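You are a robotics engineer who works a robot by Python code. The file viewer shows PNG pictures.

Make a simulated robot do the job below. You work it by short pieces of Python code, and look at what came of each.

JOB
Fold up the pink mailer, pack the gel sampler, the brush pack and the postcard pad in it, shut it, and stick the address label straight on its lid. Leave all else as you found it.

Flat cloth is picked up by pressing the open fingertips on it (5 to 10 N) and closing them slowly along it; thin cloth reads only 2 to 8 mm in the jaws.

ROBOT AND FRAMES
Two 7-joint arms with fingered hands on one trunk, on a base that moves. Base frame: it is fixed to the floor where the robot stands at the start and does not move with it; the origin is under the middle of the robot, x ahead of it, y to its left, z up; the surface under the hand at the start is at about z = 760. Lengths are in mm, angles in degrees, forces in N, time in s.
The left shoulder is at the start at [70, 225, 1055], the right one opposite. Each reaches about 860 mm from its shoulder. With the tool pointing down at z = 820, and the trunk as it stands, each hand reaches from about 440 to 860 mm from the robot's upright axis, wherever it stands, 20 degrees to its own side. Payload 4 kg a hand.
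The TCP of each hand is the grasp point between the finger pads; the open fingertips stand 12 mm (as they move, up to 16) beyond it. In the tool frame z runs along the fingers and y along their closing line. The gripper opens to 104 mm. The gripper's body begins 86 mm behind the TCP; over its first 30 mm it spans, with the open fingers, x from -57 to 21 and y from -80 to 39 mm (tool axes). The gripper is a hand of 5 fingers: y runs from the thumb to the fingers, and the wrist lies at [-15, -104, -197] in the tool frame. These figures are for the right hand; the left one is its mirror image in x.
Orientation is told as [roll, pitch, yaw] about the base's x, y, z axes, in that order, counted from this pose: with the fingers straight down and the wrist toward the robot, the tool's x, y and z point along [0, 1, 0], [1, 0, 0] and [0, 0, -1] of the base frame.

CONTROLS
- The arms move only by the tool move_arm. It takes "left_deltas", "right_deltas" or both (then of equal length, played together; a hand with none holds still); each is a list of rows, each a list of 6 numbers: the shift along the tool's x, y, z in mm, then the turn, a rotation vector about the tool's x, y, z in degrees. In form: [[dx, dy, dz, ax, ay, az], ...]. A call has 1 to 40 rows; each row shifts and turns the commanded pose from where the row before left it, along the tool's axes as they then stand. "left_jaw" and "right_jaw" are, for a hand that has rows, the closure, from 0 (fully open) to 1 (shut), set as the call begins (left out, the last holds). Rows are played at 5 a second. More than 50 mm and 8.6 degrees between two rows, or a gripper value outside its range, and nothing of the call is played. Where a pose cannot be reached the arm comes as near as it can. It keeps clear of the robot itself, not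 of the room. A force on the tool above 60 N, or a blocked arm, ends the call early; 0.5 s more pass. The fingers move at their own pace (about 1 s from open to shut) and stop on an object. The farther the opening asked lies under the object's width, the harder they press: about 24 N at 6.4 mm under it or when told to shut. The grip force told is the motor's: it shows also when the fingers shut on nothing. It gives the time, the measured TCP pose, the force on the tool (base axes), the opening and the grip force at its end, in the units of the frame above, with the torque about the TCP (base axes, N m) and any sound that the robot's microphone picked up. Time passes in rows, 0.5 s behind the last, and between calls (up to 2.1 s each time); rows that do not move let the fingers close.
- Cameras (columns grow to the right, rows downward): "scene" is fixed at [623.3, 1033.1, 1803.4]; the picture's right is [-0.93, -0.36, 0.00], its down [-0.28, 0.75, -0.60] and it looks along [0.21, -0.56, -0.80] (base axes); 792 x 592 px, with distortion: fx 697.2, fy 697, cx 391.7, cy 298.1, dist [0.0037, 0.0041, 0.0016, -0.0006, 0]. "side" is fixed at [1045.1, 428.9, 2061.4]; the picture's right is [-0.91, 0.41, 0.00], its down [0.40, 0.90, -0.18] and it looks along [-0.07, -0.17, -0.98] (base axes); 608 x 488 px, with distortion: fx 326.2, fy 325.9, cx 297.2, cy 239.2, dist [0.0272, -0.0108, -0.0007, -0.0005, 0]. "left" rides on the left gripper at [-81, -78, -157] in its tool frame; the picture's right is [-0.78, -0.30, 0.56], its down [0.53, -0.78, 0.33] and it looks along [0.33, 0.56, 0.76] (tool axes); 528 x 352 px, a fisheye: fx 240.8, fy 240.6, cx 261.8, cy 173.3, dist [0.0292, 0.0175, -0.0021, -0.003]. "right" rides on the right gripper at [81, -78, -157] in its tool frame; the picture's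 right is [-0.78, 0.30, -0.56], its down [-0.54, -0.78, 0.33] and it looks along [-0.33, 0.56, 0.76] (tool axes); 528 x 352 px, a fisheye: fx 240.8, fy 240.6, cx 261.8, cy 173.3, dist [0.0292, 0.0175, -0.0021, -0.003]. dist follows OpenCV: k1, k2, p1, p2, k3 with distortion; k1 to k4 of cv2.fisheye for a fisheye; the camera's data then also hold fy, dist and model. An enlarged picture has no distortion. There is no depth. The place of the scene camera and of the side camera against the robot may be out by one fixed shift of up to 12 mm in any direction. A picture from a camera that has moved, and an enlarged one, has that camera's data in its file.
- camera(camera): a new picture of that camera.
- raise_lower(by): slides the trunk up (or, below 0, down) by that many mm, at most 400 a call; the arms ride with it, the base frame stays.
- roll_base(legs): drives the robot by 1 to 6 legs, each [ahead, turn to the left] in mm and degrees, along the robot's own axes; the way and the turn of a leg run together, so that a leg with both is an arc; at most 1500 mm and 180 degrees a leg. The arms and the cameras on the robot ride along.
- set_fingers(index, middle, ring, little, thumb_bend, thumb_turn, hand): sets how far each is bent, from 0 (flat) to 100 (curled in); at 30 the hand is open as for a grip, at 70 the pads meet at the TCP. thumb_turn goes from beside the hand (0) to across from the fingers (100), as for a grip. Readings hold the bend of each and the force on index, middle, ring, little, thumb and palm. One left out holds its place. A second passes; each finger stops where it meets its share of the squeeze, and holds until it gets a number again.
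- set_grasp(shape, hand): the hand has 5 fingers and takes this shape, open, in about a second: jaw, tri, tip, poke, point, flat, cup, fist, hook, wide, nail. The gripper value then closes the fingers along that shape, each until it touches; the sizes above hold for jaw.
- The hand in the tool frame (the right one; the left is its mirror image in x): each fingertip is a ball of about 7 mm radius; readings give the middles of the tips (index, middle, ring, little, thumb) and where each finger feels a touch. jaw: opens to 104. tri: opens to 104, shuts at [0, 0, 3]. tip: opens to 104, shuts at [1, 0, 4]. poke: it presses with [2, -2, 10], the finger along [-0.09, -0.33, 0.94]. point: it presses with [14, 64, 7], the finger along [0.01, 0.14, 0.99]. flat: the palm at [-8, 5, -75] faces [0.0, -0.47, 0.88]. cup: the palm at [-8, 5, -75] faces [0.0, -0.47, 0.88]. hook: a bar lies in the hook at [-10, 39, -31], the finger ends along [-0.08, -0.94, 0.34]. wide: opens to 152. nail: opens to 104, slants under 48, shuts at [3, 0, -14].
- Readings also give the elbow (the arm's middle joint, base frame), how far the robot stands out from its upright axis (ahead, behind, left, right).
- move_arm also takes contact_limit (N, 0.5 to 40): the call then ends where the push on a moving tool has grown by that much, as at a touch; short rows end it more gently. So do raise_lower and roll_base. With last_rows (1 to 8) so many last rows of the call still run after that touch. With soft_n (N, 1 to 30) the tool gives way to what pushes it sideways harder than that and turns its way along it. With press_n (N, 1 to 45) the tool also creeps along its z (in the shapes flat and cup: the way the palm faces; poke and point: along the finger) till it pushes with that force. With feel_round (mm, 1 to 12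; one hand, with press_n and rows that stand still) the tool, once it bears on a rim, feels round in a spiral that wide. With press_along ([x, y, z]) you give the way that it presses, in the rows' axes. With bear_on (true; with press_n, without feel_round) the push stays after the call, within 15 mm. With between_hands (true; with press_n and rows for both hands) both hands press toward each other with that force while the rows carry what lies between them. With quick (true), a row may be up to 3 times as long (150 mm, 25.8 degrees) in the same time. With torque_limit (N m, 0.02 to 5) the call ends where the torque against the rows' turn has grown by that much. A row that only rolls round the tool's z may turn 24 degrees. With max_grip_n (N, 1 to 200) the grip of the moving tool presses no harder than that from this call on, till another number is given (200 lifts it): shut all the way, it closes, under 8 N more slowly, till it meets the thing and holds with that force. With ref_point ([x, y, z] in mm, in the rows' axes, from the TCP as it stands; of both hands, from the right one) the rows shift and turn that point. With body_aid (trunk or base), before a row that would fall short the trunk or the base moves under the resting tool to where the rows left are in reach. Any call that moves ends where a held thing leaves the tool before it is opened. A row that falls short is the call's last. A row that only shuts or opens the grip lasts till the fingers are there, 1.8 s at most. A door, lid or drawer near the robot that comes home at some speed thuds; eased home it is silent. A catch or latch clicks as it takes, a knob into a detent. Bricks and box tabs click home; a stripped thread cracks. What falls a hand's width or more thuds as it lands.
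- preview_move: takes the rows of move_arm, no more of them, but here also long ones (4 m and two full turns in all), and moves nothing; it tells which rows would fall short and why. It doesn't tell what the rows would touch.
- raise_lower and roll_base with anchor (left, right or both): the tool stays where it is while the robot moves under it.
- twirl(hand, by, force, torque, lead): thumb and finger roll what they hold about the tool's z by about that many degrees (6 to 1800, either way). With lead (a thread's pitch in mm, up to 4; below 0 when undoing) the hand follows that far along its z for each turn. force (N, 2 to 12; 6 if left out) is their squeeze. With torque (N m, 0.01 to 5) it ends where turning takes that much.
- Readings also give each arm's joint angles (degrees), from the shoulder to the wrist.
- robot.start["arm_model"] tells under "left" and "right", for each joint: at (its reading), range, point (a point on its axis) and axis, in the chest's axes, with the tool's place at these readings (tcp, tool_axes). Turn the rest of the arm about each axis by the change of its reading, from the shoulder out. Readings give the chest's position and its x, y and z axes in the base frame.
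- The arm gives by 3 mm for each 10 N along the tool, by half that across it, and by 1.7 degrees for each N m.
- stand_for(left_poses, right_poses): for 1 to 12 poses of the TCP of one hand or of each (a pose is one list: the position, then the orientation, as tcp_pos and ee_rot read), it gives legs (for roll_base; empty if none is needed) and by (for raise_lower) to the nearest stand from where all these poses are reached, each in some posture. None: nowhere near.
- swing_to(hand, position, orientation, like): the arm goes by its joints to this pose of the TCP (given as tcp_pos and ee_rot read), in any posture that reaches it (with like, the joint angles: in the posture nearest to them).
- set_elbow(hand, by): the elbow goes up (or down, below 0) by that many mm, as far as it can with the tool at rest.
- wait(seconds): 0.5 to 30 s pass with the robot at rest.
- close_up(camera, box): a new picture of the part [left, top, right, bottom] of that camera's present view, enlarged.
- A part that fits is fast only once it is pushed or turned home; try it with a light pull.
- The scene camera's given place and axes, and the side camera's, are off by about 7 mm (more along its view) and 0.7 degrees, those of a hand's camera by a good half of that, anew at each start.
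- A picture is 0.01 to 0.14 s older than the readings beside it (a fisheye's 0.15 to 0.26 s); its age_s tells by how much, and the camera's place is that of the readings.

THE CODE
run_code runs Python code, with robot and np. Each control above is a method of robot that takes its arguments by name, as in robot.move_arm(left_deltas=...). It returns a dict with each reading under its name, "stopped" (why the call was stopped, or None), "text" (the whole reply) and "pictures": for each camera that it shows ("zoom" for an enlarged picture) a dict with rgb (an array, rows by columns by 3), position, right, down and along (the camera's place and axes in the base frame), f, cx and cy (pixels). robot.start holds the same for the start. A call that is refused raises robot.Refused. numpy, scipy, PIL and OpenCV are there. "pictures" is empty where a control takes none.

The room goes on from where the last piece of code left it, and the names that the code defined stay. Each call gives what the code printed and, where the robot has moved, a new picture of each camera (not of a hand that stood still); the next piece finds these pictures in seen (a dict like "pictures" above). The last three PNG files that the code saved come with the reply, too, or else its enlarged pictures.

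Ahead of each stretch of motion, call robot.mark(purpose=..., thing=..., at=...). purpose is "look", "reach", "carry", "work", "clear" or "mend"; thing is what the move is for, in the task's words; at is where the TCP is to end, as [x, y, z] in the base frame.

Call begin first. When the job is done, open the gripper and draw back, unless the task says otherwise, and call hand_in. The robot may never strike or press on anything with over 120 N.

Request:
begin()

```text
The code runs in /workdir/runs/start0.
time: 0.0
left_tcp_pos: [430.4, 309.7, 880.3]
left_ee_rot: [0.0, -0.1, 0.0]
left_contact_force: [-0.8, -0.6, -0.4]
left_wrist_torque: [-0.02, 0.0, -0.03]
left_width: 103.9
left_grasp_force: 0.0
left_shape: jaw
left_bend: [30.0, 30.0, 30.0, 30.0, 30.0, 97.0]
left_finger forces: [0.0, 0.1, 0.0, 0.0, 0.0, 0.0]
left_fingertips: [[-5.4, 58.3, 2.5], [10.9, 59.1, 3.5], [28.2, 59.9, -0.1], [42.9, 56.7, -18.8], [0.2, -58.9, 1.8]]
left_joint angles: [19.9, 49.2, 3.8, 136.5, 50.6, -106.5, 32.8]
left_elbow: [161.7, 477.2, 858.9]
right_tcp_pos: [601.8, -108.6, 987.0]
right_ee_rot: [0.0, 0.0, 0.1]
right_contact_force: [-0.2, -0.3, 0.7]
right_wrist_torque: [-0.01, 0.01, -0.01]
right_width: 103.3
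right_grasp_force: 0.1
right_shape: jaw
right_bend: [30.0, 30.0, 30.0, 30.0, 30.0, 97.0]
right_finger forces: [0.0, 0.0, 0.0, 0.0, 0.0, 0.0]
right_fingertips: [[6.8, 58.6, 2.6], [-10.7, 58.5, 3.7], [-28.6, 58.1, 0.3], [-43.8, 57.1, -18.4], [0.2, -59.4, 2.1]]
right_joint angles: [68.0, 12.8, -32.2, 96.4, 28.7, -115.2, 36.7]
right_elbow: [378.1, -285.8, 948.4]
trunk travel left (down, up): [-550.0, 390.0]
robot x, y, heading: [1.3, -0.8, 0.1]
stands out: [677.0, 270.0, 557.0, 358.0]
chest position: [-0.5, 0.4, 1054.6]
chest axes: [[1.0, 0.0, -0.0002], [0.0, 1.0, -0.0001], [0.0002, 0.0001, 1.0]]
at 0 s; pictures: scene, right, left, side
```

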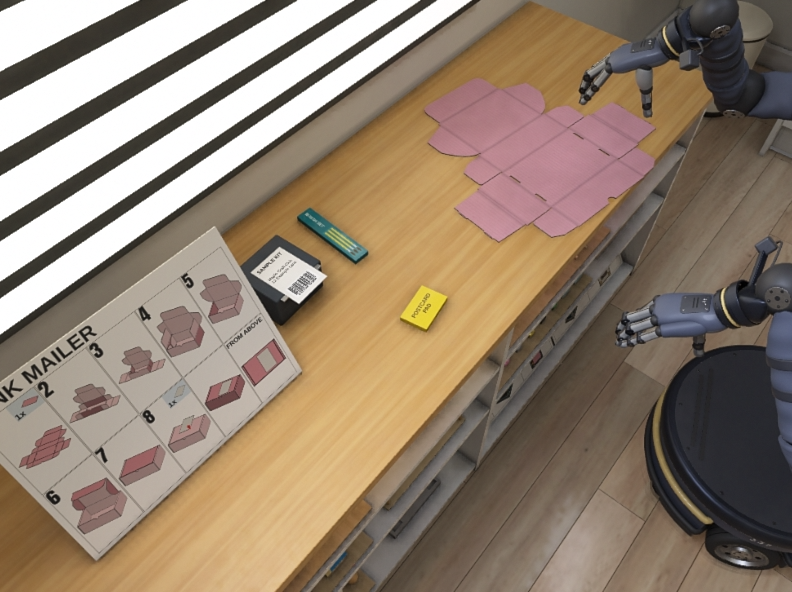

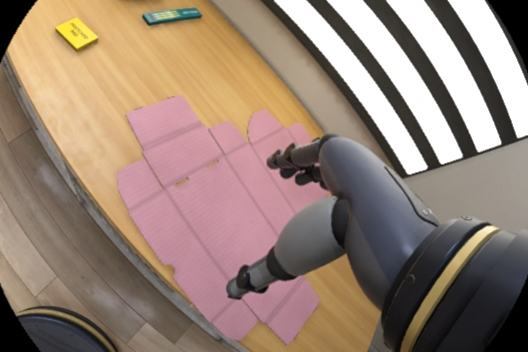

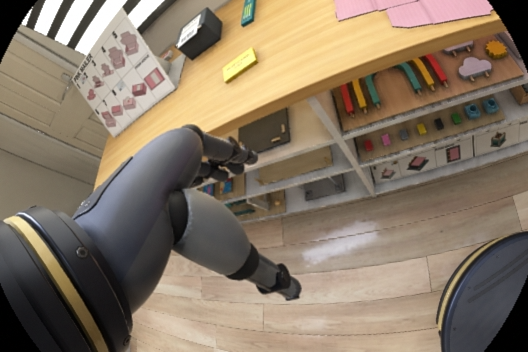

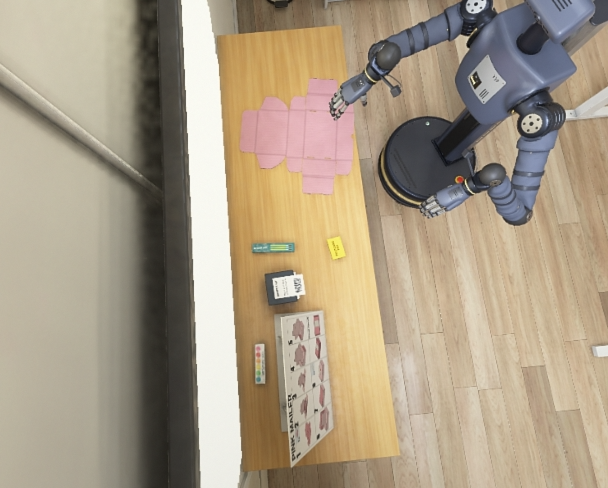

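```python
from PIL import Image
import json
def save(p,name):
    Image.fromarray(np.asarray(p['rgb']).astype('uint8')).save(name)
r=robot.close_up(camera='scene', box=[0,220,310,570]); save(r['pictures']['zoom'],'a.png')
print(r['text'])
print({k:v for k,v in r['pictures']['zoom'].items() if k!='rgb'}, r['pictures']['zoom']['rgb'].shape)
r=robot.close_up(camera='scene', box=[410,60,670,260]); save(r['pictures']['zoom'],'b.png')
r=robot.close_up(camera='side', box=[225,65,385,205]); save(r['pictures']['zoom'],'c.png')
print(robot.start.keys())
print(robot.start['arm_model'])
for k,p in robot.start['pictures'].items(): print(k,{a:b for a,b in p.items() if a!='rgb'})
```

```text
1.68 times; it has an f, cx and cy of its own
{'position': array([ 623.3, 1033.1, 1803.4]), 'right': array([-0.9343, -0.3565,  0.    ]), 'down': array([-0.2849,  0.7466, -0.6011]), 'along': array([ 0.2143, -0.5616, -0.7991]), 'f': 1172.1, 'cx': 680.0, 'cy': 131.6, 'age_s': 0.096} (588, 792, 3)
dict_keys(['stopped', 'text', 'time', 'left_tcp_pos', 'left_ee_rot', 'left_contact_force', 'left_wrist_torque', 'left_width', 'left_grasp_force', 'left_shape', 'left_bend', 'left_finger forces', 'left_fingertips', 'left_joint angles', 'left_elbow', 'right_tcp_pos', 'right_ee_rot', 'right_contact_force', 'right_wrist_torque', 'right_width', 'right_grasp_force', 'right_shape', 'right_bend', 'right_finger forces', 'right_fingertips', 'right_joint angles', 'right_elbow', 'trunk travel left (down, up)', 'robot x, y, heading', 'stands out', 'chest position', 'chest axes', 'pictures', 'arm_model'])
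{'left': {'at': [19.9, 49.21, 3.78, 136.52, 50.65, -106.5, 32.83], 'range': [[-66.0, 170.0], [-23.0, 147.0], [-147.0, 147.0], [2.0, 144.0], [-164.0, 164.0], [-115.0, 115.0], [-172.0, 172.0]], 'point': [[69.8, 154.9, 0.1], [69.8, 224.9, 0.1], [91.9, 299.8, -60.7], [161.7, 475.6, -194.8], [225.0, 435.1, -127.1], [324.6, 325.5, 23.0], [357.7, 325.5, -21.0]], 'axis': [[0.0, -1.0, -0.0001], [0.9402, 0.0, 0.3406], [-0.2225, -0.7572, 0.6142], [0.3192, -0.6518, -0.6879], [-0.4724, 0.5198, -0.7118], [-0.4328, -0.8403, -0.3264], [-0.602, -0.0001, 0.7985]], 'slides': [False, False, False, False, False, False, False], 'tcp': [429.0, 310.5, -174.3], 'tool_axes': [[-0.0001, 1.0, 0.0001], [1.0, 0.0001, 0.0002], [0.0002, 0.0001, -1.0]]}, 'right': {'at': [67.97, 12.77, -32.18, 96.37, 28.68, -115.17, 36.65], 'range': [[-66.0, 170.0], [-23.0, 147.0], [-147.0, 147.0], [2.0, 144.0], [-164.0, 164.0], [-115.0, 115.0], [-172.0, 172.0]], 'point': [[69.8, -155.1, 0.1], [69.8, -225.1, 0.1], [159.3, -247.0, -36.2], [376.7, -287.7, -105.8], [427.7, -237.3, -34.4], [495.9, -123.3, 129.3], [529.0, -123.3, 85.4]], 'axis': [[0.0, -1.0, -0.0001], [-0.3749, 0.0001, -0.9271], [0.9041, -0.221, -0.3657], [0.0263, -0.8255, 0.5638], [0.3236, 0.5407, 0.7765], [0.477, -0.802, 0.3596], [0.602, 0.0, -0.7985]], 'slides': [False, False, False, False, False, False, False], 'tcp': [600.4, -108.3, -67.9], 'tool_axes': [[-0.0004, 1.0, -0.0003], [1.0, 0.0004, 0.0002], [0.0002, -0.0003, -1.0]]}}
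scene {'position': array([ 623.3, 1033.1, 1803.4]), 'right': array([-0.9343, -0.3565,  0.    ]), 'down': array([-0.2849,  0.7466, -0.6011]), 'along': array([ 0.2143, -0.5616, -0.7991]), 'f': 697.2, 'cx': 391.7, 'cy': 298.1, 'fy': 697.0, 'dist': array([ 0.0037,  0.0041,  0.0016, -0.0006,  0.    ]), 'model': 'radial', 'age_s': 0.096}
right {'position': array([ 523.2,  -25.8, 1142.9]), 'right': array([ 0.2969, -0.7758,  0.5568]), 'down': array([-0.7771, -0.5351, -0.3313]), 'along': array([ 0.5549, -0.3343, -0.7618]), 'f': 240.8, 'cx': 261.8, 'cy': 173.3, 'fy': 240.6, 'dist': array([ 0.0292,  0.0175, -0.0021, -0.003 ]), 'model': 'fisheye', 'age_s': 0.17}
left {'position': array([ 350.4,  230.8, 1038.8]), 'right': array([-0.2943, -0.7769, -0.5566]), 'down': array([-0.7784,  0.5328, -0.3321]), 'along': array([ 0.5546,  0.3355, -0.7615]), 'f': 240.8, 'cx': 261.8, 'cy': 173.3, 'fy': 240.6, 'dist': array([ 0.0292,  0.0175, -0.0021, -0.003 ]), 'model': 'fisheye', 'age_s': 0.178}
side {'position': array([1045.1,  428.9, 2061.4]), 'right': array([-0.9127,  0.4086,  0.    ]), 'down': array([ 0.4017,  0.8974, -0.1828]), 'along': array([-0.0747, -0.1668, -0.9832]), 'f': 326.2, 'cx': 297.2, 'cy': 239.2, 'fy': 325.9, 'dist': array([ 0.0272, -0.0108, -0.0007, -0.0005,  0.    ]), 'model': 'radial', 'age_s': 0.051}
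at 0 s; pictures: a.png, b.png, c.png
```

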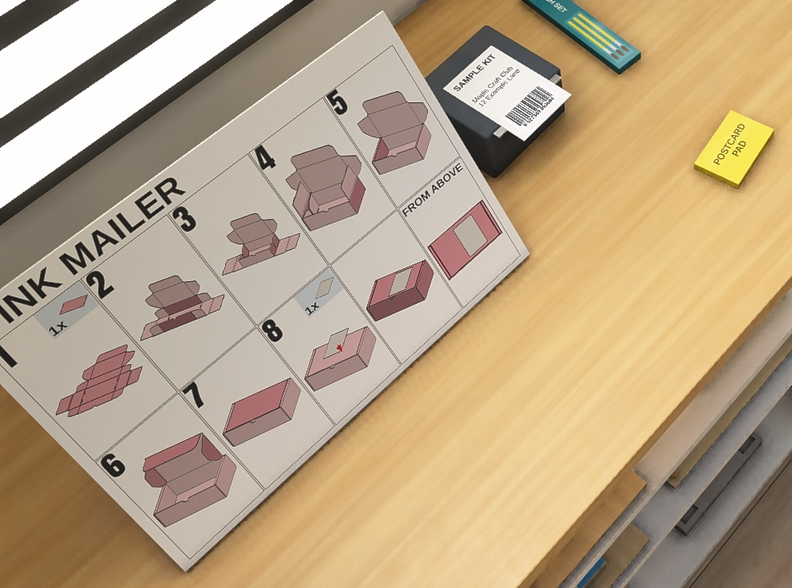

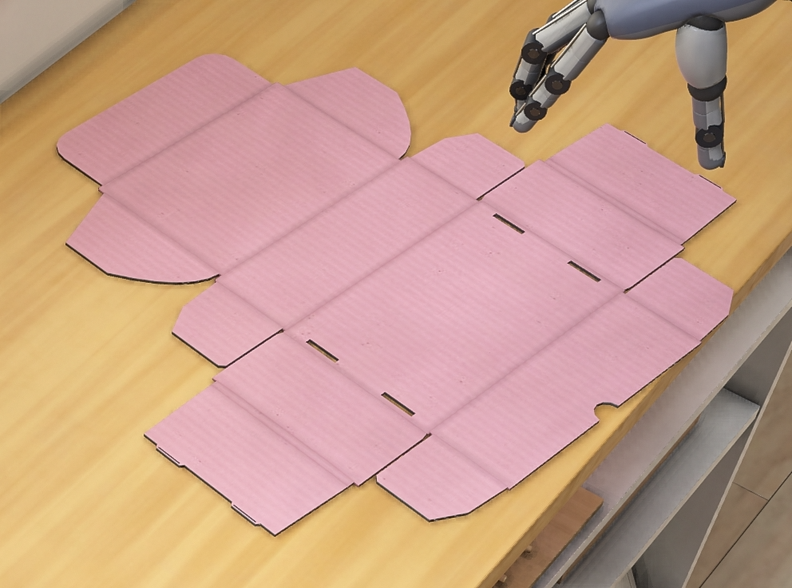

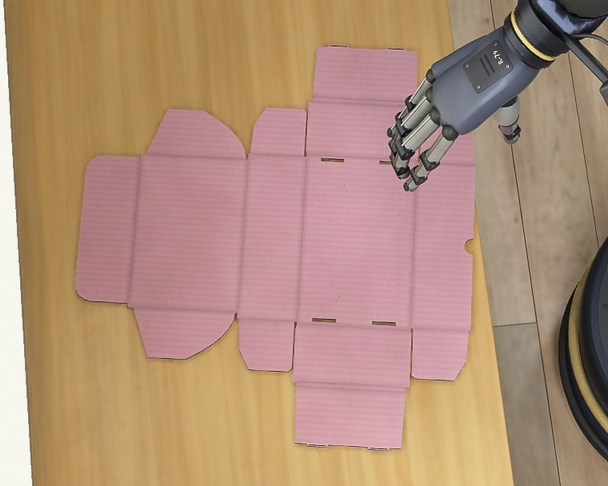

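```python
import cv2
def zoom(cam,box,name=None):
    r=robot.close_up(camera=cam, box=[float(b) for b in box]); p=r['pictures']['zoom']
    if name: save(p,name)
    return p
zoom('scene',[0,360,132,480],'a.png')
zoom('scene',[110,265,250,390],'b.png')
zoom('scene',[65,400,215,540],'c.png')
```

```text
at 0 s; pictures: a.png, b.png, c.png
```

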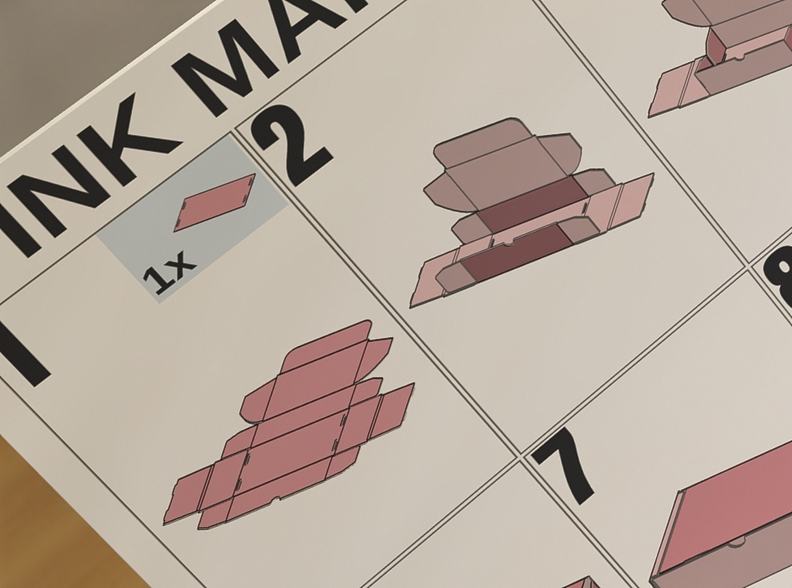

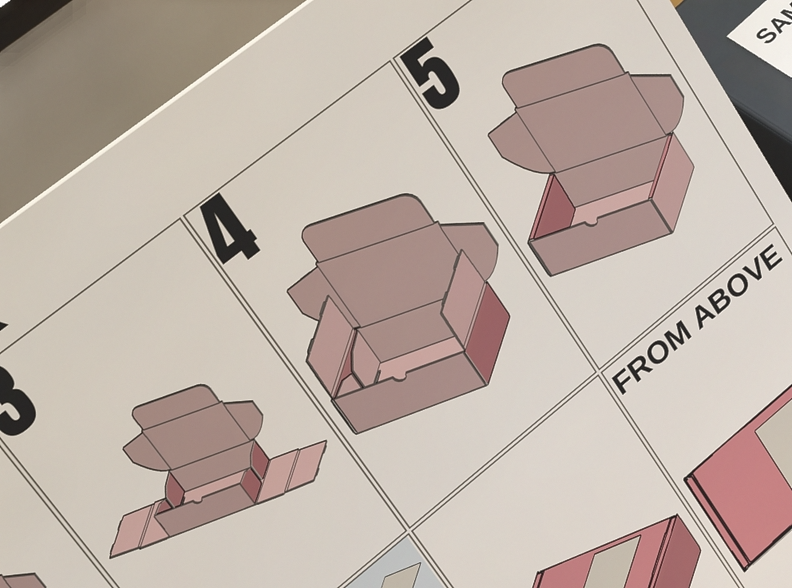

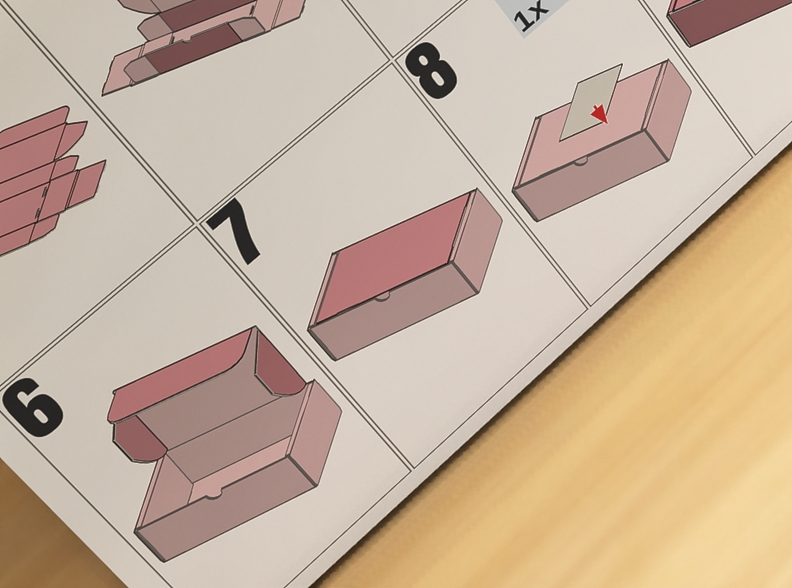

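```python
zoom('scene',[160,325,300,450],'a.png')
zoom('side',[240,230,360,330],'b.png')
zoom('side',[240,305,350,470],'c.png')
```

```text
at 0 s; pictures: a.png, b.png, c.png
```

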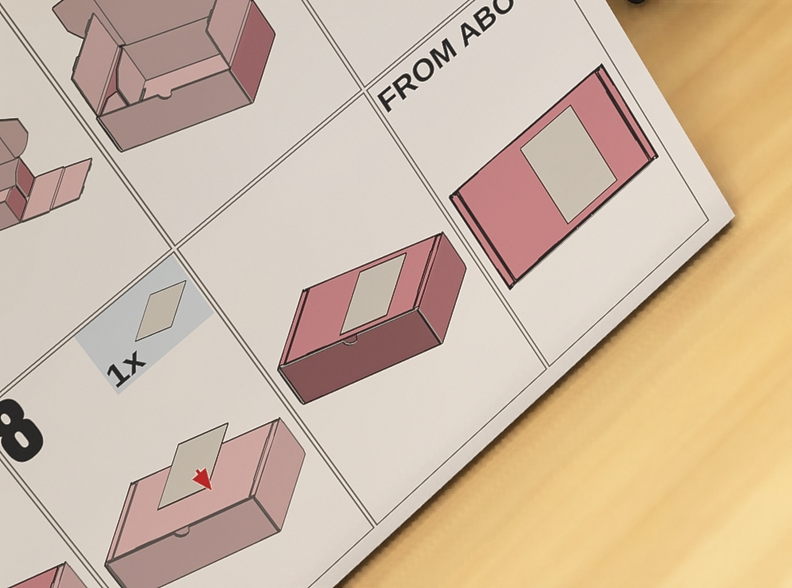

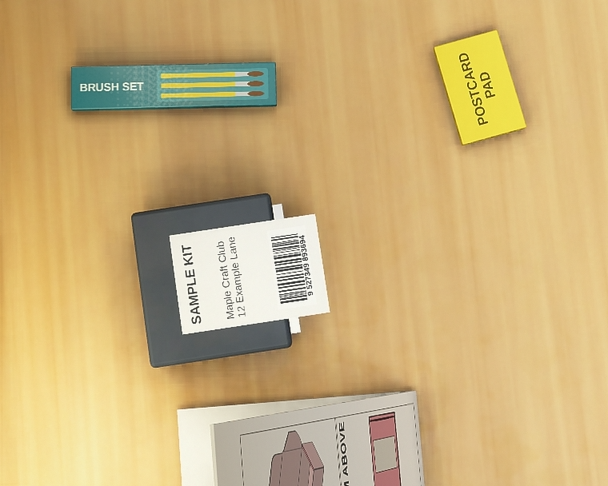

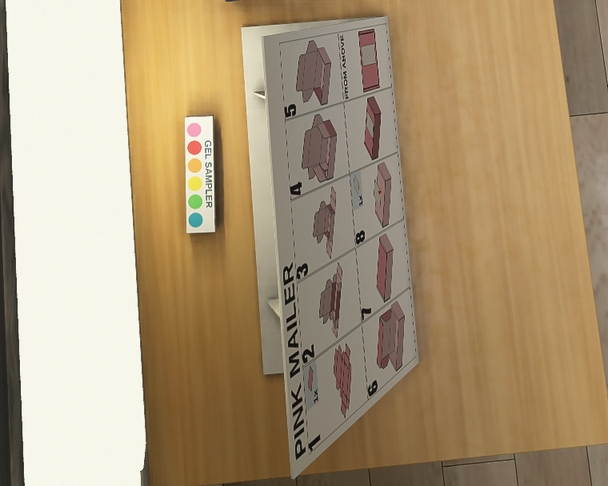

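```python
from scipy.spatial.transform import Rotation as Rot
from scipy.optimize import least_squares
np.set_printoptions(precision=1,suppress=True,linewidth=160)
def camR(p):
    R=np.array([p['right'],p['down'],p['along']],float)
    u,s,vt=np.linalg.svd(R); return u@vt
def proj(p,P):
    P=np.atleast_2d(np.asarray(P,float)); X=(P-np.asarray(p['position']))@camR(p).T
    fx=p['f']; fy=p.get('fy',fx)
    if p.get('model')=='fisheye':
        r=np.hypot(X[:,0],X[:,1]); th=np.arctan2(r,X[:,2]); k=p['dist']
        td=th*(1+k[0]*th**2+k[1]*th**4+k[2]*th**6+k[3]*th**8); s=td/np.maximum(r,1e-9)
        x=X[:,0]*s;y=X[:,1]*s
    else:
        x=X[:,0]/X[:,2];y=X[:,1]/X[:,2]
        if 'dist' in p:
            k1,k2,p1,p2,k3=p['dist']; r2=x*x+y*y; c=1+k1*r2+k2*r2**2+k3*r2**3
            x,y=x*c+2*p1*x*y+p2*(r2+2*x*x), y*c+p1*(r2+2*y*y)+2*p2*x*y
    return np.stack([fx*x+p['cx'],fy*y+p['cy']],1)
def ray(p,uv):
    K=np.array([[p['f'],0,p['cx']],[0,p.get('fy',p['f']),p['cy']],[0,0,1.]])
    a=np.array(uv,float).reshape(-1,1,2)
    if p.get('model')=='fisheye': n=cv2.fisheye.undistortPoints(a,K,np.array(p['dist'],float))
    else: n=cv2.undistortPoints(a,K,np.array(p.get('dist',np.zeros(5)),float))
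    n=n.reshape(-1,2); d=np.c_[n,np.ones(len(n))]@camR(p)
    return d/np.linalg.norm(d,axis=1,keepdims=True)
def onz(p,uv,z):
    d=ray(p,uv); o=np.asarray(p['position'],float); t=(z-o[2])/d[:,2]; return o+d*t[:,None]
def tri(obs):
    A=np.zeros((3,3));b=np.zeros(3);L=[]
    for p,uv in obs:
        d=ray(p,uv)[0];o=np.asarray(p['position'],float);M=np.eye(3)-np.outer(d,d);A+=M;b+=M@o;L.append((M,o))
    X=np.linalg.solve(A,b); return X,[round(float(np.linalg.norm(M@(X-o))),1) for M,o in L]
pS=zoom('side',[225,65,385,205]); pC=zoom('scene',[410,60,670,260])
pairs={'slotL1':((323,321),(322,350)),'slotL2':((384,324),(398,404)),'slotR1':((332,160),(508,223)),
'flapLfar':((295,444),(145,436)),'flapLnear':((402,448),(275,534)),'flapRfar':((318,46),(610,124)),'flapRnear':((416,52),(736,201)),'lidL':((129,304),(101,190)),'lidR':((141,155),(275,83))}
for k,(a,b) in pairs.items(): print(k,tri([(pS,a),(pC,b)]),onz(pS,a,763),onz(pC,b,763))
p=robot.start['pictures']['side']
print(onz(p,[(341,27),(399,455),(219,36),(243,470)],760))
```

```text
slotL1 (array([761.8, -78.4, 779.7]), [7.1, 7.1]) [[751.6 -89.2 763. ]] [[769.6 -90.5 763. ]]
slotL2 (array([697.4, -45. , 779.6]), [7.6, 7.6]) [[685.8 -55.5 763. ]] [[704.6 -56.  763. ]]
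slotR1 (array([ 664.8, -265.4,  779.4]), [7.8, 7.8]) [[ 652.5 -279.3  763. ]] [[ 671.6 -278.6  763. ]]
flapLfar (array([855. ,  47.3, 777.5]), [7.0, 7.0]) [[846.7  38.9 763. ]] [[863.8  38.6 763. ]]
flapLnear (array([744.6, 104.3, 780.3]), [8.4, 8.4]) [[732.8  95.3 763. ]] [[753.3  95.  763. ]]
flapRfar (array([ 614. , -417.3,  776.3]), [7.3, 7.3]) [[ 602.5 -431.2  763. ]] [[ 619.7 -428.3  763. ]]
flapRnear (array([ 505.6, -359.6,  775.3]), [7.9, 7.9]) [[ 492.4 -372.6  763. ]] [[ 510.9 -367.8  763. ]]
lidL (array([ 966.2, -192.7,  778.4]), [8.7, 8.7]) [[ 957.8 -205.6  763. ]] [[ 977.8 -203.8  763. ]]
lidR (array([ 876.6, -366. ,  781.6]), [7.9, 7.9]) [[ 867.1 -382.9  763. ]] [[ 887.  -383.7  763. ]]
[[ 361.1 -609.2  760. ]
 [ 934.9 1075.6  760. ]
 [ 886.5 -792.3  760. ]
 [1463.   891.9  760. ]]
at 0 s; pictures: 011_zoom.png, 012_zoom.png
```

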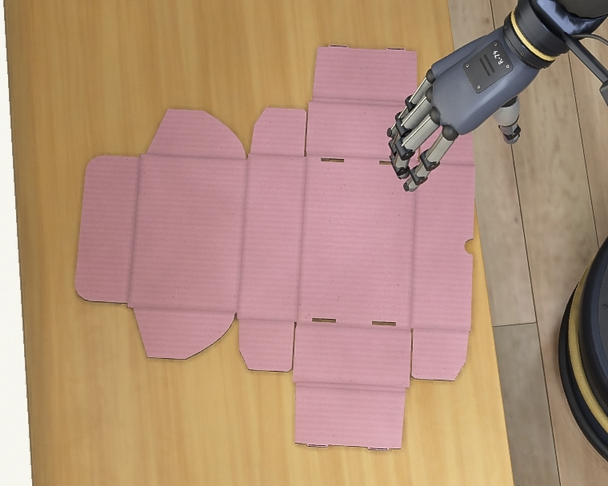

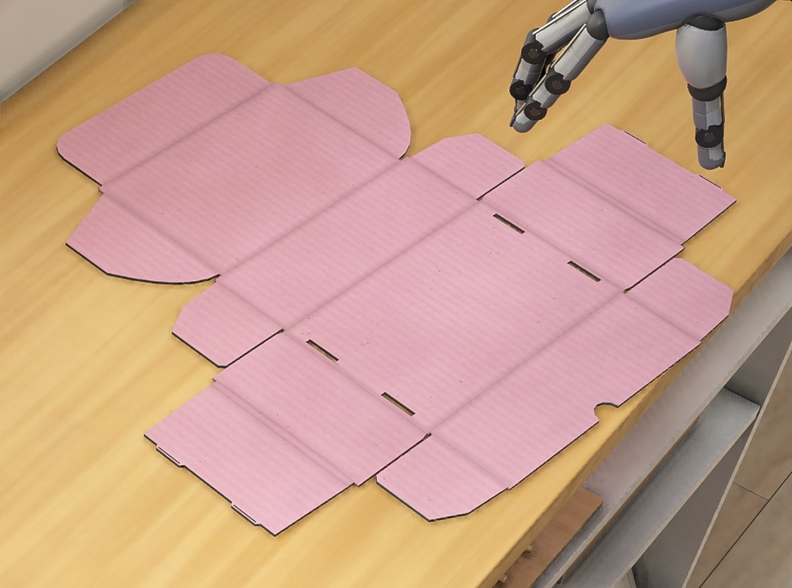

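```python
pR0=zoom('right',[100,80,340,350],'a.png')
pL0=zoom('left',[320,0,510,60],'b.png')
pL1=zoom('left',[165,0,285,90],'c.png')
for p in (pR0,pL0,pL1): print({a:b for a,b in p.items() if a!='rgb'},p['rgb'].shape)
```

```text
{'position': array([ 523.2,  -25.8, 1142.9]), 'right': array([ 0.3, -0.8,  0.6]), 'down': array([-0.8, -0.5, -0.3]), 'along': array([ 0.6, -0.3, -0.8]), 'f': 346.1, 'cx': 360.5, 'cy': 163.9, 'age_s': 0.17} (528, 528, 3)
{'position': array([ 350.4,  230.8, 1038.8]), 'right': array([-0.3, -0.8, -0.6]), 'down': array([-0.8,  0.5, -0.3]), 'along': array([ 0.6,  0.3, -0.8]), 'f': 280.8, 'cx': -74.3, 'cy': 601.9, 'age_s': 0.178} (528, 528, 3)
{'position': array([ 350.4,  230.8, 1038.8]), 'right': array([-0.3, -0.8, -0.6]), 'down': array([-0.8,  0.5, -0.3]), 'along': array([ 0.6,  0.3, -0.8]), 'f': 849.3, 'cx': 430.2, 'cy': 802.1, 'age_s': 0.178} (528, 528, 3)
at 0 s; pictures: a.png, b.png, c.png
```

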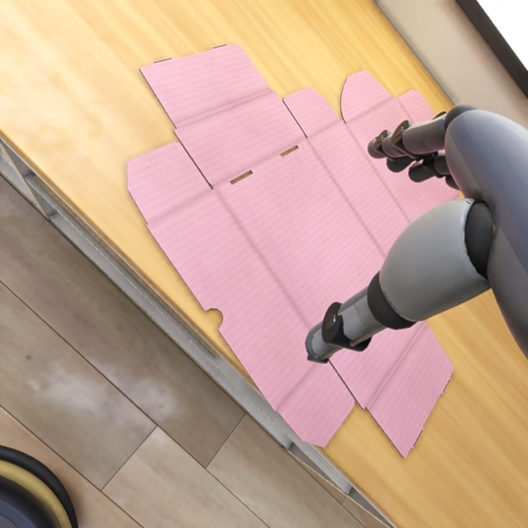

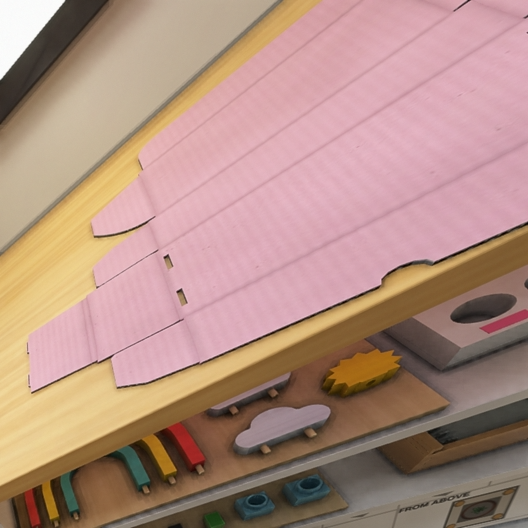

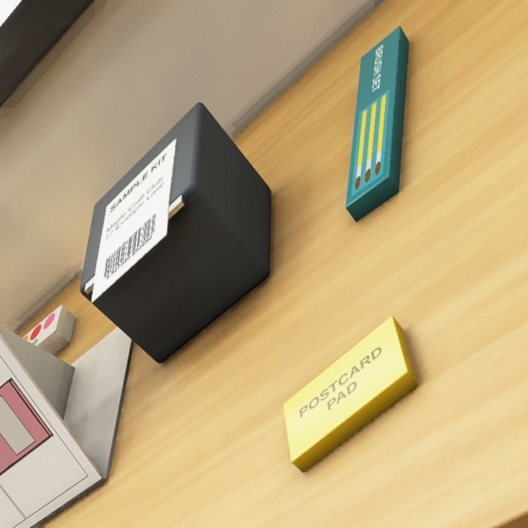

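```python
R0=np.array([[0,1,0],[1,0,0],[0,0,-1.]]).T  # columns = tool axes in base
def eeR(rpy): return Rot.from_euler('xyz',rpy,degrees=True).as_matrix()@R0
def toRPY(R): return Rot.from_matrix(R@R0.T).as_euler('xyz',degrees=True)
def tipsW(s,h):
    return np.array(s[h+'_tcp_pos'])+np.array(s[h+'_fingertips'])@eeR(s[h+'_ee_rot']).T
S=robot.start
def overlay(p,P,name=None,col=(0,255,0),rad=None,im=None):
    if im is None: im=np.ascontiguousarray(p['rgb']).copy()
    P=np.atleast_2d(P)
    for X,q in zip(P,proj(p,P)):
        r=2 if rad is None else rad*p['f']/((X-p['position'])@camR(p)[2])
        cv2.circle(im,(int(q[0]*16),int(q[1]*16)),int(r*16),col,1,cv2.LINE_AA,4)
    if name: Image.fromarray(im).save(name)
    return im
zs={}
ims=[]
for cam,box,h in [('scene',[560,40,692,140],'right'),('scene',[595,280,727,380],'left')]:
    p=zoom(cam,box); zs[cam,h]=p; ims.append(overlay(p,tipsW(S,h),rad=7)); print(cam,h,proj(p,tipsW(S,h)))
Image.fromarray(np.hstack(ims)).save('a.png')
ims=[]
for cam,box,h in [('side',[300,70,402,152],'right'),('side',[395,160,497,242],'left')]:
    p=zoom(cam,box); zs[cam,h]=p; ims.append(overlay(p,tipsW(S,h),rad=7)); print(cam,h,proj(p,tipsW(S,h)))
Image.fromarray(np.hstack(ims)).save('b.png')
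ims=[]
for cam,box,h in [('right',[210,130,350,310],'right'),('left',[180,125,320,310],'left')]:
    p=zoom(cam,box); zs[cam,h]=p; ims.append(overlay(p,tipsW(S,h),rad=7)); print(cam,h,proj(p,tipsW(S,h)))
Image.fromarray(np.hstack(ims)).save('c.png')
```

```text
scene right [[184.8 366.4]
 [195.  337.1]
 [209.4 296.2]
 [235.1 220.5]
 [565.  437. ]]
scene left [[224.3 292.2]
 [210.5 339.6]
 [200.6 381.4]
 [222.9 390. ]
 [664.1 436.7]]
side right [[206.2 286.1]
 [193.7 262.9]
 [182.3 234.8]
 [176.  195.1]
 [377.2 203.6]]
side left [[147.6 281.1]
 [158.  304.8]
 [172.  328.1]
 [199.4 339.4]
 [315.1 215.9]]
right right [[238.7  80. ]
 [273.  107.7]
 [314.  131.3]
 [380.  139.4]
 [135.9 437.9]]
left left [[277.5  87.4]
 [245.5 110.8]
 [205.5 130.3]
 [143.7 141.7]
 [382.2 428.7]]
at 0 s; pictures: a.png, b.png, c.png
```

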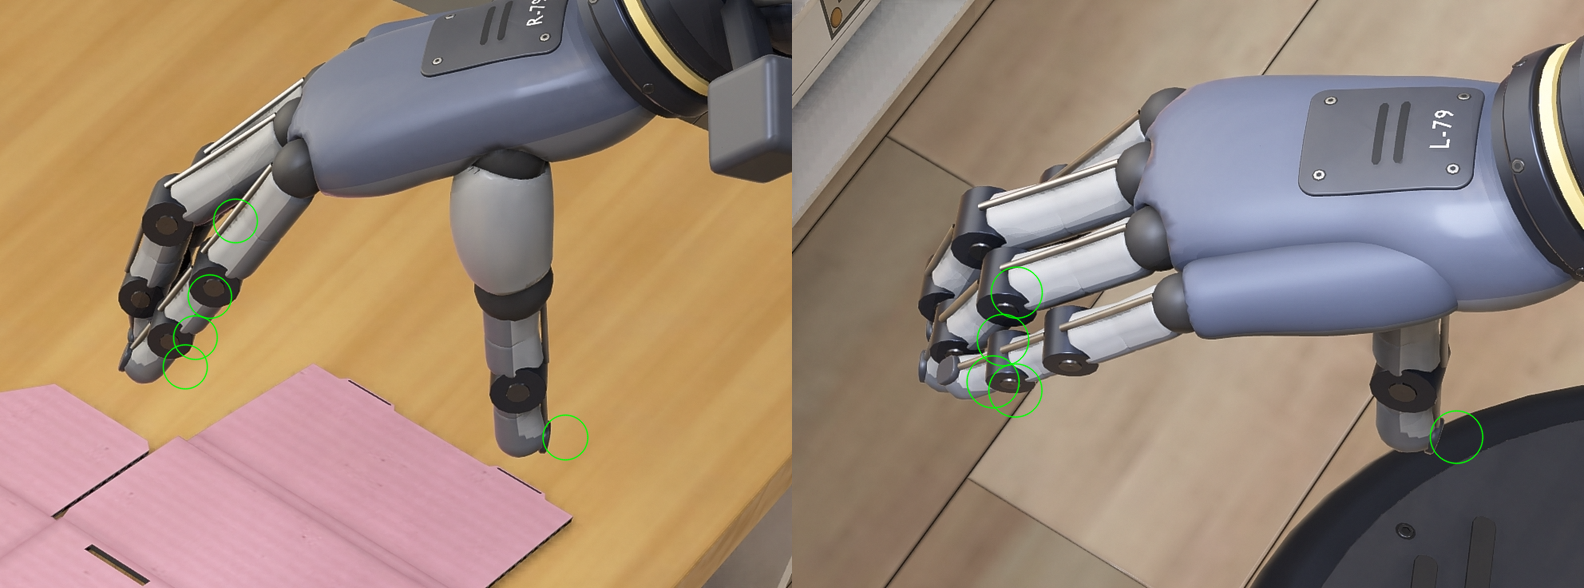

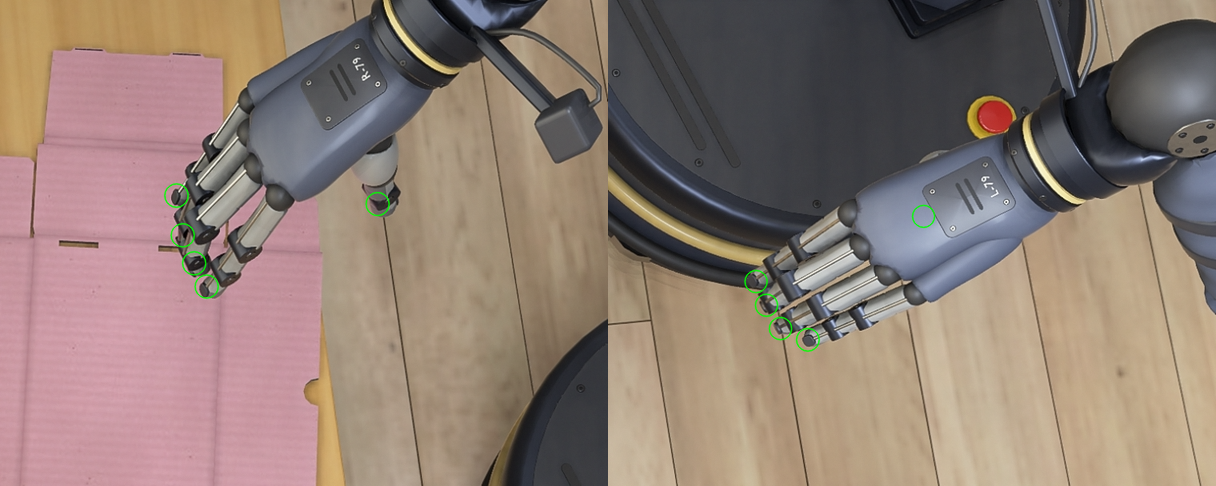

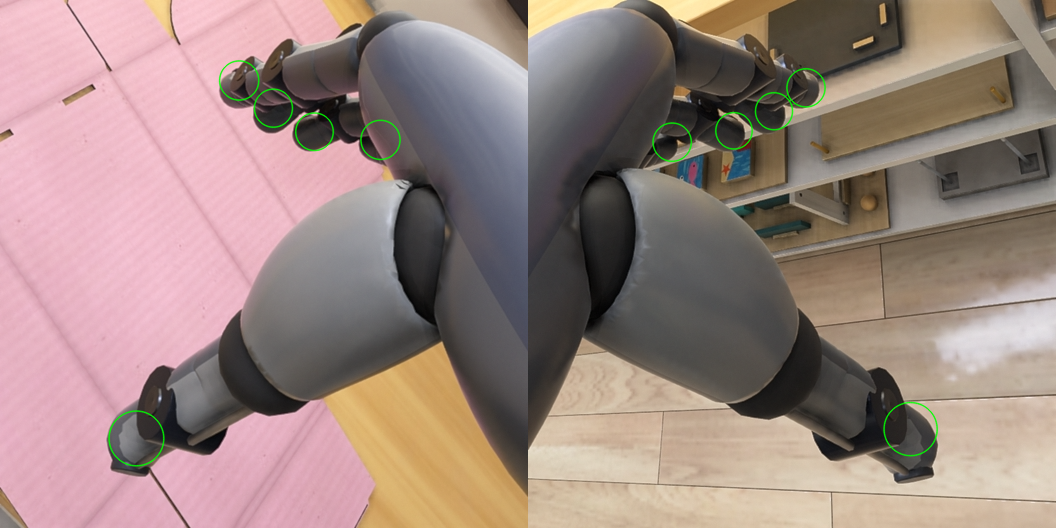

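```python
CORR={c:np.zeros(6) for c in ['scene','side','left','right']}
def fix(p,cam,c=None):
    c=CORR[cam] if c is None else c
    q=dict(p); R=camR(p)
    q['position']=np.asarray(p['position'],float)+c[:3]@R
    R2=Rot.from_rotvec(c[3:],degrees=True).as_matrix()@R
    q['right'],q['down'],q['along']=R2
    return q
pS2=zoom('side',[240,230,360,330]); pC2=zoom('scene',[235,195,455,345],'a.png'); pR2=zoom('right',[45,0,215,60],'b.png')
save(pS2,'c.png')
```

```text
at 0 s; pictures: a.png, b.png, c.png
```

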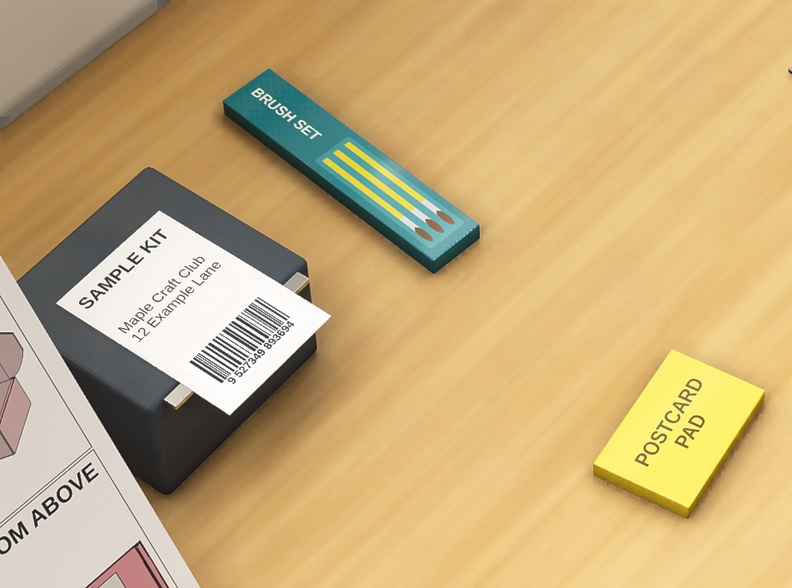

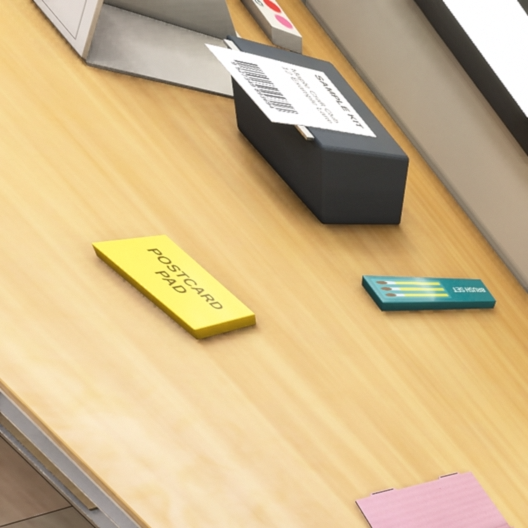

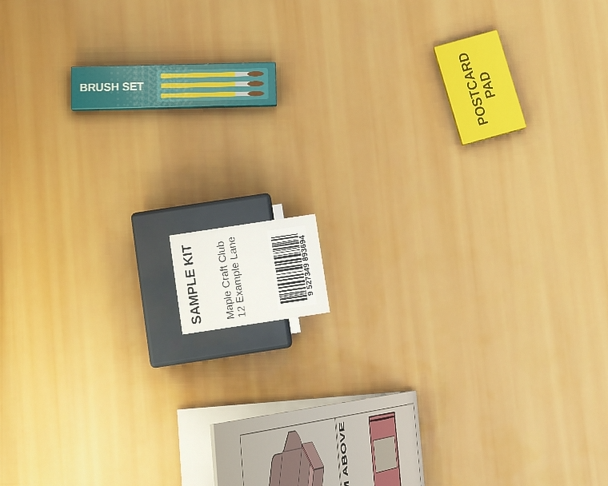

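```python
OBS={ # name: list of (cam,pic,uv)
'slotL1':[('side',pS,(323.5,320.5)),('scene',pC,(322,350)),('right',pR0,(289.5,151.5)),('left',pL0,(168,261))],
'slotL2':[('side',pS,(384,323.5)),('scene',pC,(398,404)),('right',pR0,(241.5,177)),('left',pL0,(181.5,297))],
'slotR1':[('side',pS,(332,160)),('scene',pC,(508,223))],
'flapLfar':[('side',pS,(295,443.5)),('scene',pC,(144,435)),('right',pR0,(239.5,44)),('left',pL0,(29,334))],
'flapLnear':[('side',pS,(402,448)),('scene',pC,(275,533)),('right',pR0,(140,68.5)),('left',pL0,(30,388))],
'flapRfar':[('side',pS,(318,46)),('scene',pC,(610,124)),('right',pR0,(454,369))],
'flapRnear':[('side',pS,(416,52)),('scene',pC,(736,200.5)),('right',pR0,(404.5,458))],
'cFL':[('side',pS,(410,327)),('scene',pC,(429,435)),('right',pR0,(213,187)),('left',pL0,(183,320))],
'padA':[('side',pS2,(434.5,45.5)),('scene',pC2,(671,350)),('right',pR2,(255.5,314)),('left',pL1,(392,317))],
'padB':[('side',pS2,(496.5,30)),('scene',pC2,(764.5,390)),('right',pR2,(194,330)),('left',pL1,(409,370))],
'padC':[('side',pS2,(525.5,127)),('scene',pC2,(690,508)),('right',pR2,(93,243)),('left',pL1,(291,460))],
'padD':[('side',pS2,(463,143.5)),('scene',pC2,(594,464)),('right',pR2,(165,235)),('left',pL1,(283,404))],
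'labA':[('side',pS2,(169.5,235.5)),('scene',pC2,(160,211)),('right',pR2,(376,137)),('left',pL1,(176,139))],
'labB':[('side',pS2,(314.5,214.5)),('scene',pC2,(331,316)),('right',pR2,(271,121)),('left',pL1,(166,235))],
'labC':[('side',pS2,(329.5,312)),('scene',pC2,(230,415)),('right',pR2,(205,43)),('left',pL1,(92,302))],
'labD':[('side',pS2,(183,334)),('scene',pC2,(56,303)),('left',pL1,(106,207))],
'brA':[('side',pS2,(71.5,67)),('scene',pC2,(269,68)),('left',pL1,(400,26))],
'brB':[('side',pS2,(275,64)),('scene',pC2,(480,225)),('left',pL1,(390,180))],
'brC':[('side',pS2,(276,106)),('scene',pC2,(434,262)),('left',pL1,(346,207)),('right',pR2,(362,275))],
'brD':[('side',pS2,(71,110)),('scene',pC2,(222,102)),('left',pL1,(361,57)),('right',pR2,(480,278))],
}
tR=tipsW(S,'right');tL=tipsW(S,'left')
KN=[('scene',zs['scene','right'],tR[0],(146,361)),('scene',zs['scene','right'],tR[4],(521,433)),('scene',zs['scene','left'],tL[4],(617,427)),
('side',zs['side','right'],tR[0],(210,286)),('side',zs['side','right'],tR[4],(381,201)),('side',zs['side','left'],tL[0],(151,282)),('side',zs['side','left'],tL[3],(204,339)),
('right',zs['right','right'],tR[0],(240,87)),('right',zs['right','right'],tR[4],(136,441)),('left',zs['left','left'],tL[0],(275,95)),('left',zs['left','left'],tL[4],(383,444))]
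FLAT=['slotL1','slotL2','slotR1','flapLfar','flapLnear','flapRfar','flapRnear','cFL']
cams=['scene','side','left','right']
def bundle(zflat=None):
    names=list(OBS)
    X0=np.array([tri([(p,uv) for c,p,uv in OBS[n]])[0] for n in names])
    def res(x):
        C={c:x[6*i:6*i+6] for i,c in enumerate(cams)}; zf=x[24]; X=x[25:].reshape(-1,3); r=[]
        for n,P in zip(names,X):
            for c,p,uv in OBS[n]: r+=list((proj(fix(p,c,C[c]),P)[0]-uv)/1.0)
            if n in FLAT: r.append((P[2]-zf)/0.3)
        for c,p,P,uv in KN:
            mmpx=np.linalg.norm(P-p['position'])/p['f']
            r+=list((proj(fix(p,c,C[c]),P)[0]-uv)*mmpx/1.2)
        for c in cams:
            s=(8,0.5) if c in('scene','side') else (2.5,0.3)
            r+=list(C[c][:3]/s[0])+list(C[c][3:]/s[1])
        r.append((zf-(763 if zflat is None else zflat))/(10 if zflat is None else 0.5))
        return np.array(r)
    o=least_squares(res,np.r_[np.zeros(24),763,X0.ravel()])
    for i,c in enumerate(cams): CORR[c]=o.x[6*i:6*i+6]; print(c,np.round(CORR[c],2).tolist())
    print('z',o.x[24],'rms',np.sqrt(np.mean(o.fun**2)),np.abs(o.fun).max())
    return dict(zip(names,o.x[25:].reshape(-1,3)))
PT=bundle()
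for k,v in PT.items(): print(k,v)
```

```text
scene [4.5, 1.83, 3.54, 0.05, -0.44, 0.2]
side [-0.19, -6.43, -0.69, 0.27, 0.14, -0.14]
left [0.89, -0.88, 3.11, -0.24, -0.05, -0.22]
right [0.93, -2.74, -5.17, -0.1, 0.35, 0.05]
z 765.0212653258496 rms 0.679171060984567 3.104392759250345
slotL1 [754.3 -89.6 765. ]
slotL2 [689.8 -55.7 765.1]
slotR1 [ 656.6 -278.3  765.1]
flapLfar [849.6  37.  764.9]
flapLnear [738.7  94.2 765.2]
flapRfar [ 605.3 -428.5  765. ]
flapRnear [ 496.5 -369.9  765. ]
cFL [662.5 -35.8 764.8]
padA [843.  259.4 772.5]
padB [789.7 267.1 773.1]
padC [802.4 349.9 773.5]
padD [855.4 341.9 773.2]
labA [1100.5  317.2  836.9]
labB [992.1 348.2 836.5]
labC [1012.6  420.3  836.7]
labD [1121.1  389.9  837.4]
brA [1122.3  151.6  773.3]
brB [967.6 217.2 772.2]
brC [981.1 249.6 773.6]
brD [1136.2  184.3  773.5]
at 0 s; pictures: none, as the robot has not moved
```

```python
vdir=(PT['flapLfar']+PT['flapLnear']-PT['flapRfar']-PT['flapRnear']); vdir[2]=0; vdir/=np.linalg.norm(vdir)
TH=np.degrees(np.arctan2(vdir[1],vdir[0]))-90
O=(PT['flapLfar']+PT['flapLnear']+PT['flapRfar']+PT['flapRnear'])/4
print(TH,O)
def Rz(a): return Rot.from_euler('z',a,degrees=True).as_matrix()
BOX={'o':np.array([O[0],O[1],762.]),'th':TH}
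def B2W(P,B=None):
    B=B or BOX; return np.asarray(P,float)@Rz(B['th']).T+B['o']
def W2B(P,B=None):
    B=B or BOX; return (np.asarray(P,float)-B['o'])@Rz(B['th'])
def ortho(p,ur,vr,h,s=2.0,grid=20,name=None,B=None):
    # image: up=+u, left=+v
    us=np.arange(ur[1],ur[0],-1/s); vs=np.arange(vr[1],vr[0],-1/s)
    V,U=np.meshgrid(vs,us); P=B2W(np.stack([U.ravel(),V.ravel(),np.full(U.size,h)],1),B)
    q=proj(p,P).astype('float32')
    im=cv2.remap(np.ascontiguousarray(p['rgb']),q[:,0].reshape(U.shape),q[:,1].reshape(U.shape),cv2.INTER_CUBIC)
    if grid:
        for u in range(int(np.ceil(ur[0]/grid))*grid,int(ur[1]),grid):
            y=int(round((ur[1]-u)*s)); cv2.line(im,(0,y),(8,y),(0,0,255),1); cv2.putText(im,str(u),(10,y+4),0,0.35,(0,0,255),1)
            for v in range(int(np.ceil(vr[0]/grid))*grid,int(vr[1]),grid):
                x=int(round((vr[1]-v)*s)); cv2.circle(im,(x,y),1,(0,0,255),-1)
        for v in range(int(np.ceil(vr[0]/grid))*grid,int(vr[1]),grid):
            x=int(round((vr[1]-v)*s)); cv2.putText(im,str(v),(x-10,12),0,0.35,(0,0,255),1)
    if name: Image.fromarray(im).save(name)
    return im
def look(cam,P,pad=10,name=None):
    full=fix(robot.camera(camera=cam)['pictures'][cam],cam); q=proj(full,P); H,W=full['rgb'].shape[:2]
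    box=[max(0,q[:,0].min()-pad),max(0,q[:,1].min()-pad),min(W,q[:,0].max()+pad),min(H,q[:,1].max()+pad)]
    return fix(zoom(cam,box,name),cam)
ortho(fix(pC,'scene'),(-170,380),(-290,290),3,s=2,name='a.png');
ortho(fix(pS,'side'),(-170,380),(-290,290),3,s=2,name='b.png');
```

```text
-27.6245413756858 [ 672.5 -166.8  765. ]
at 0 s; pictures: a.png, b.png
```

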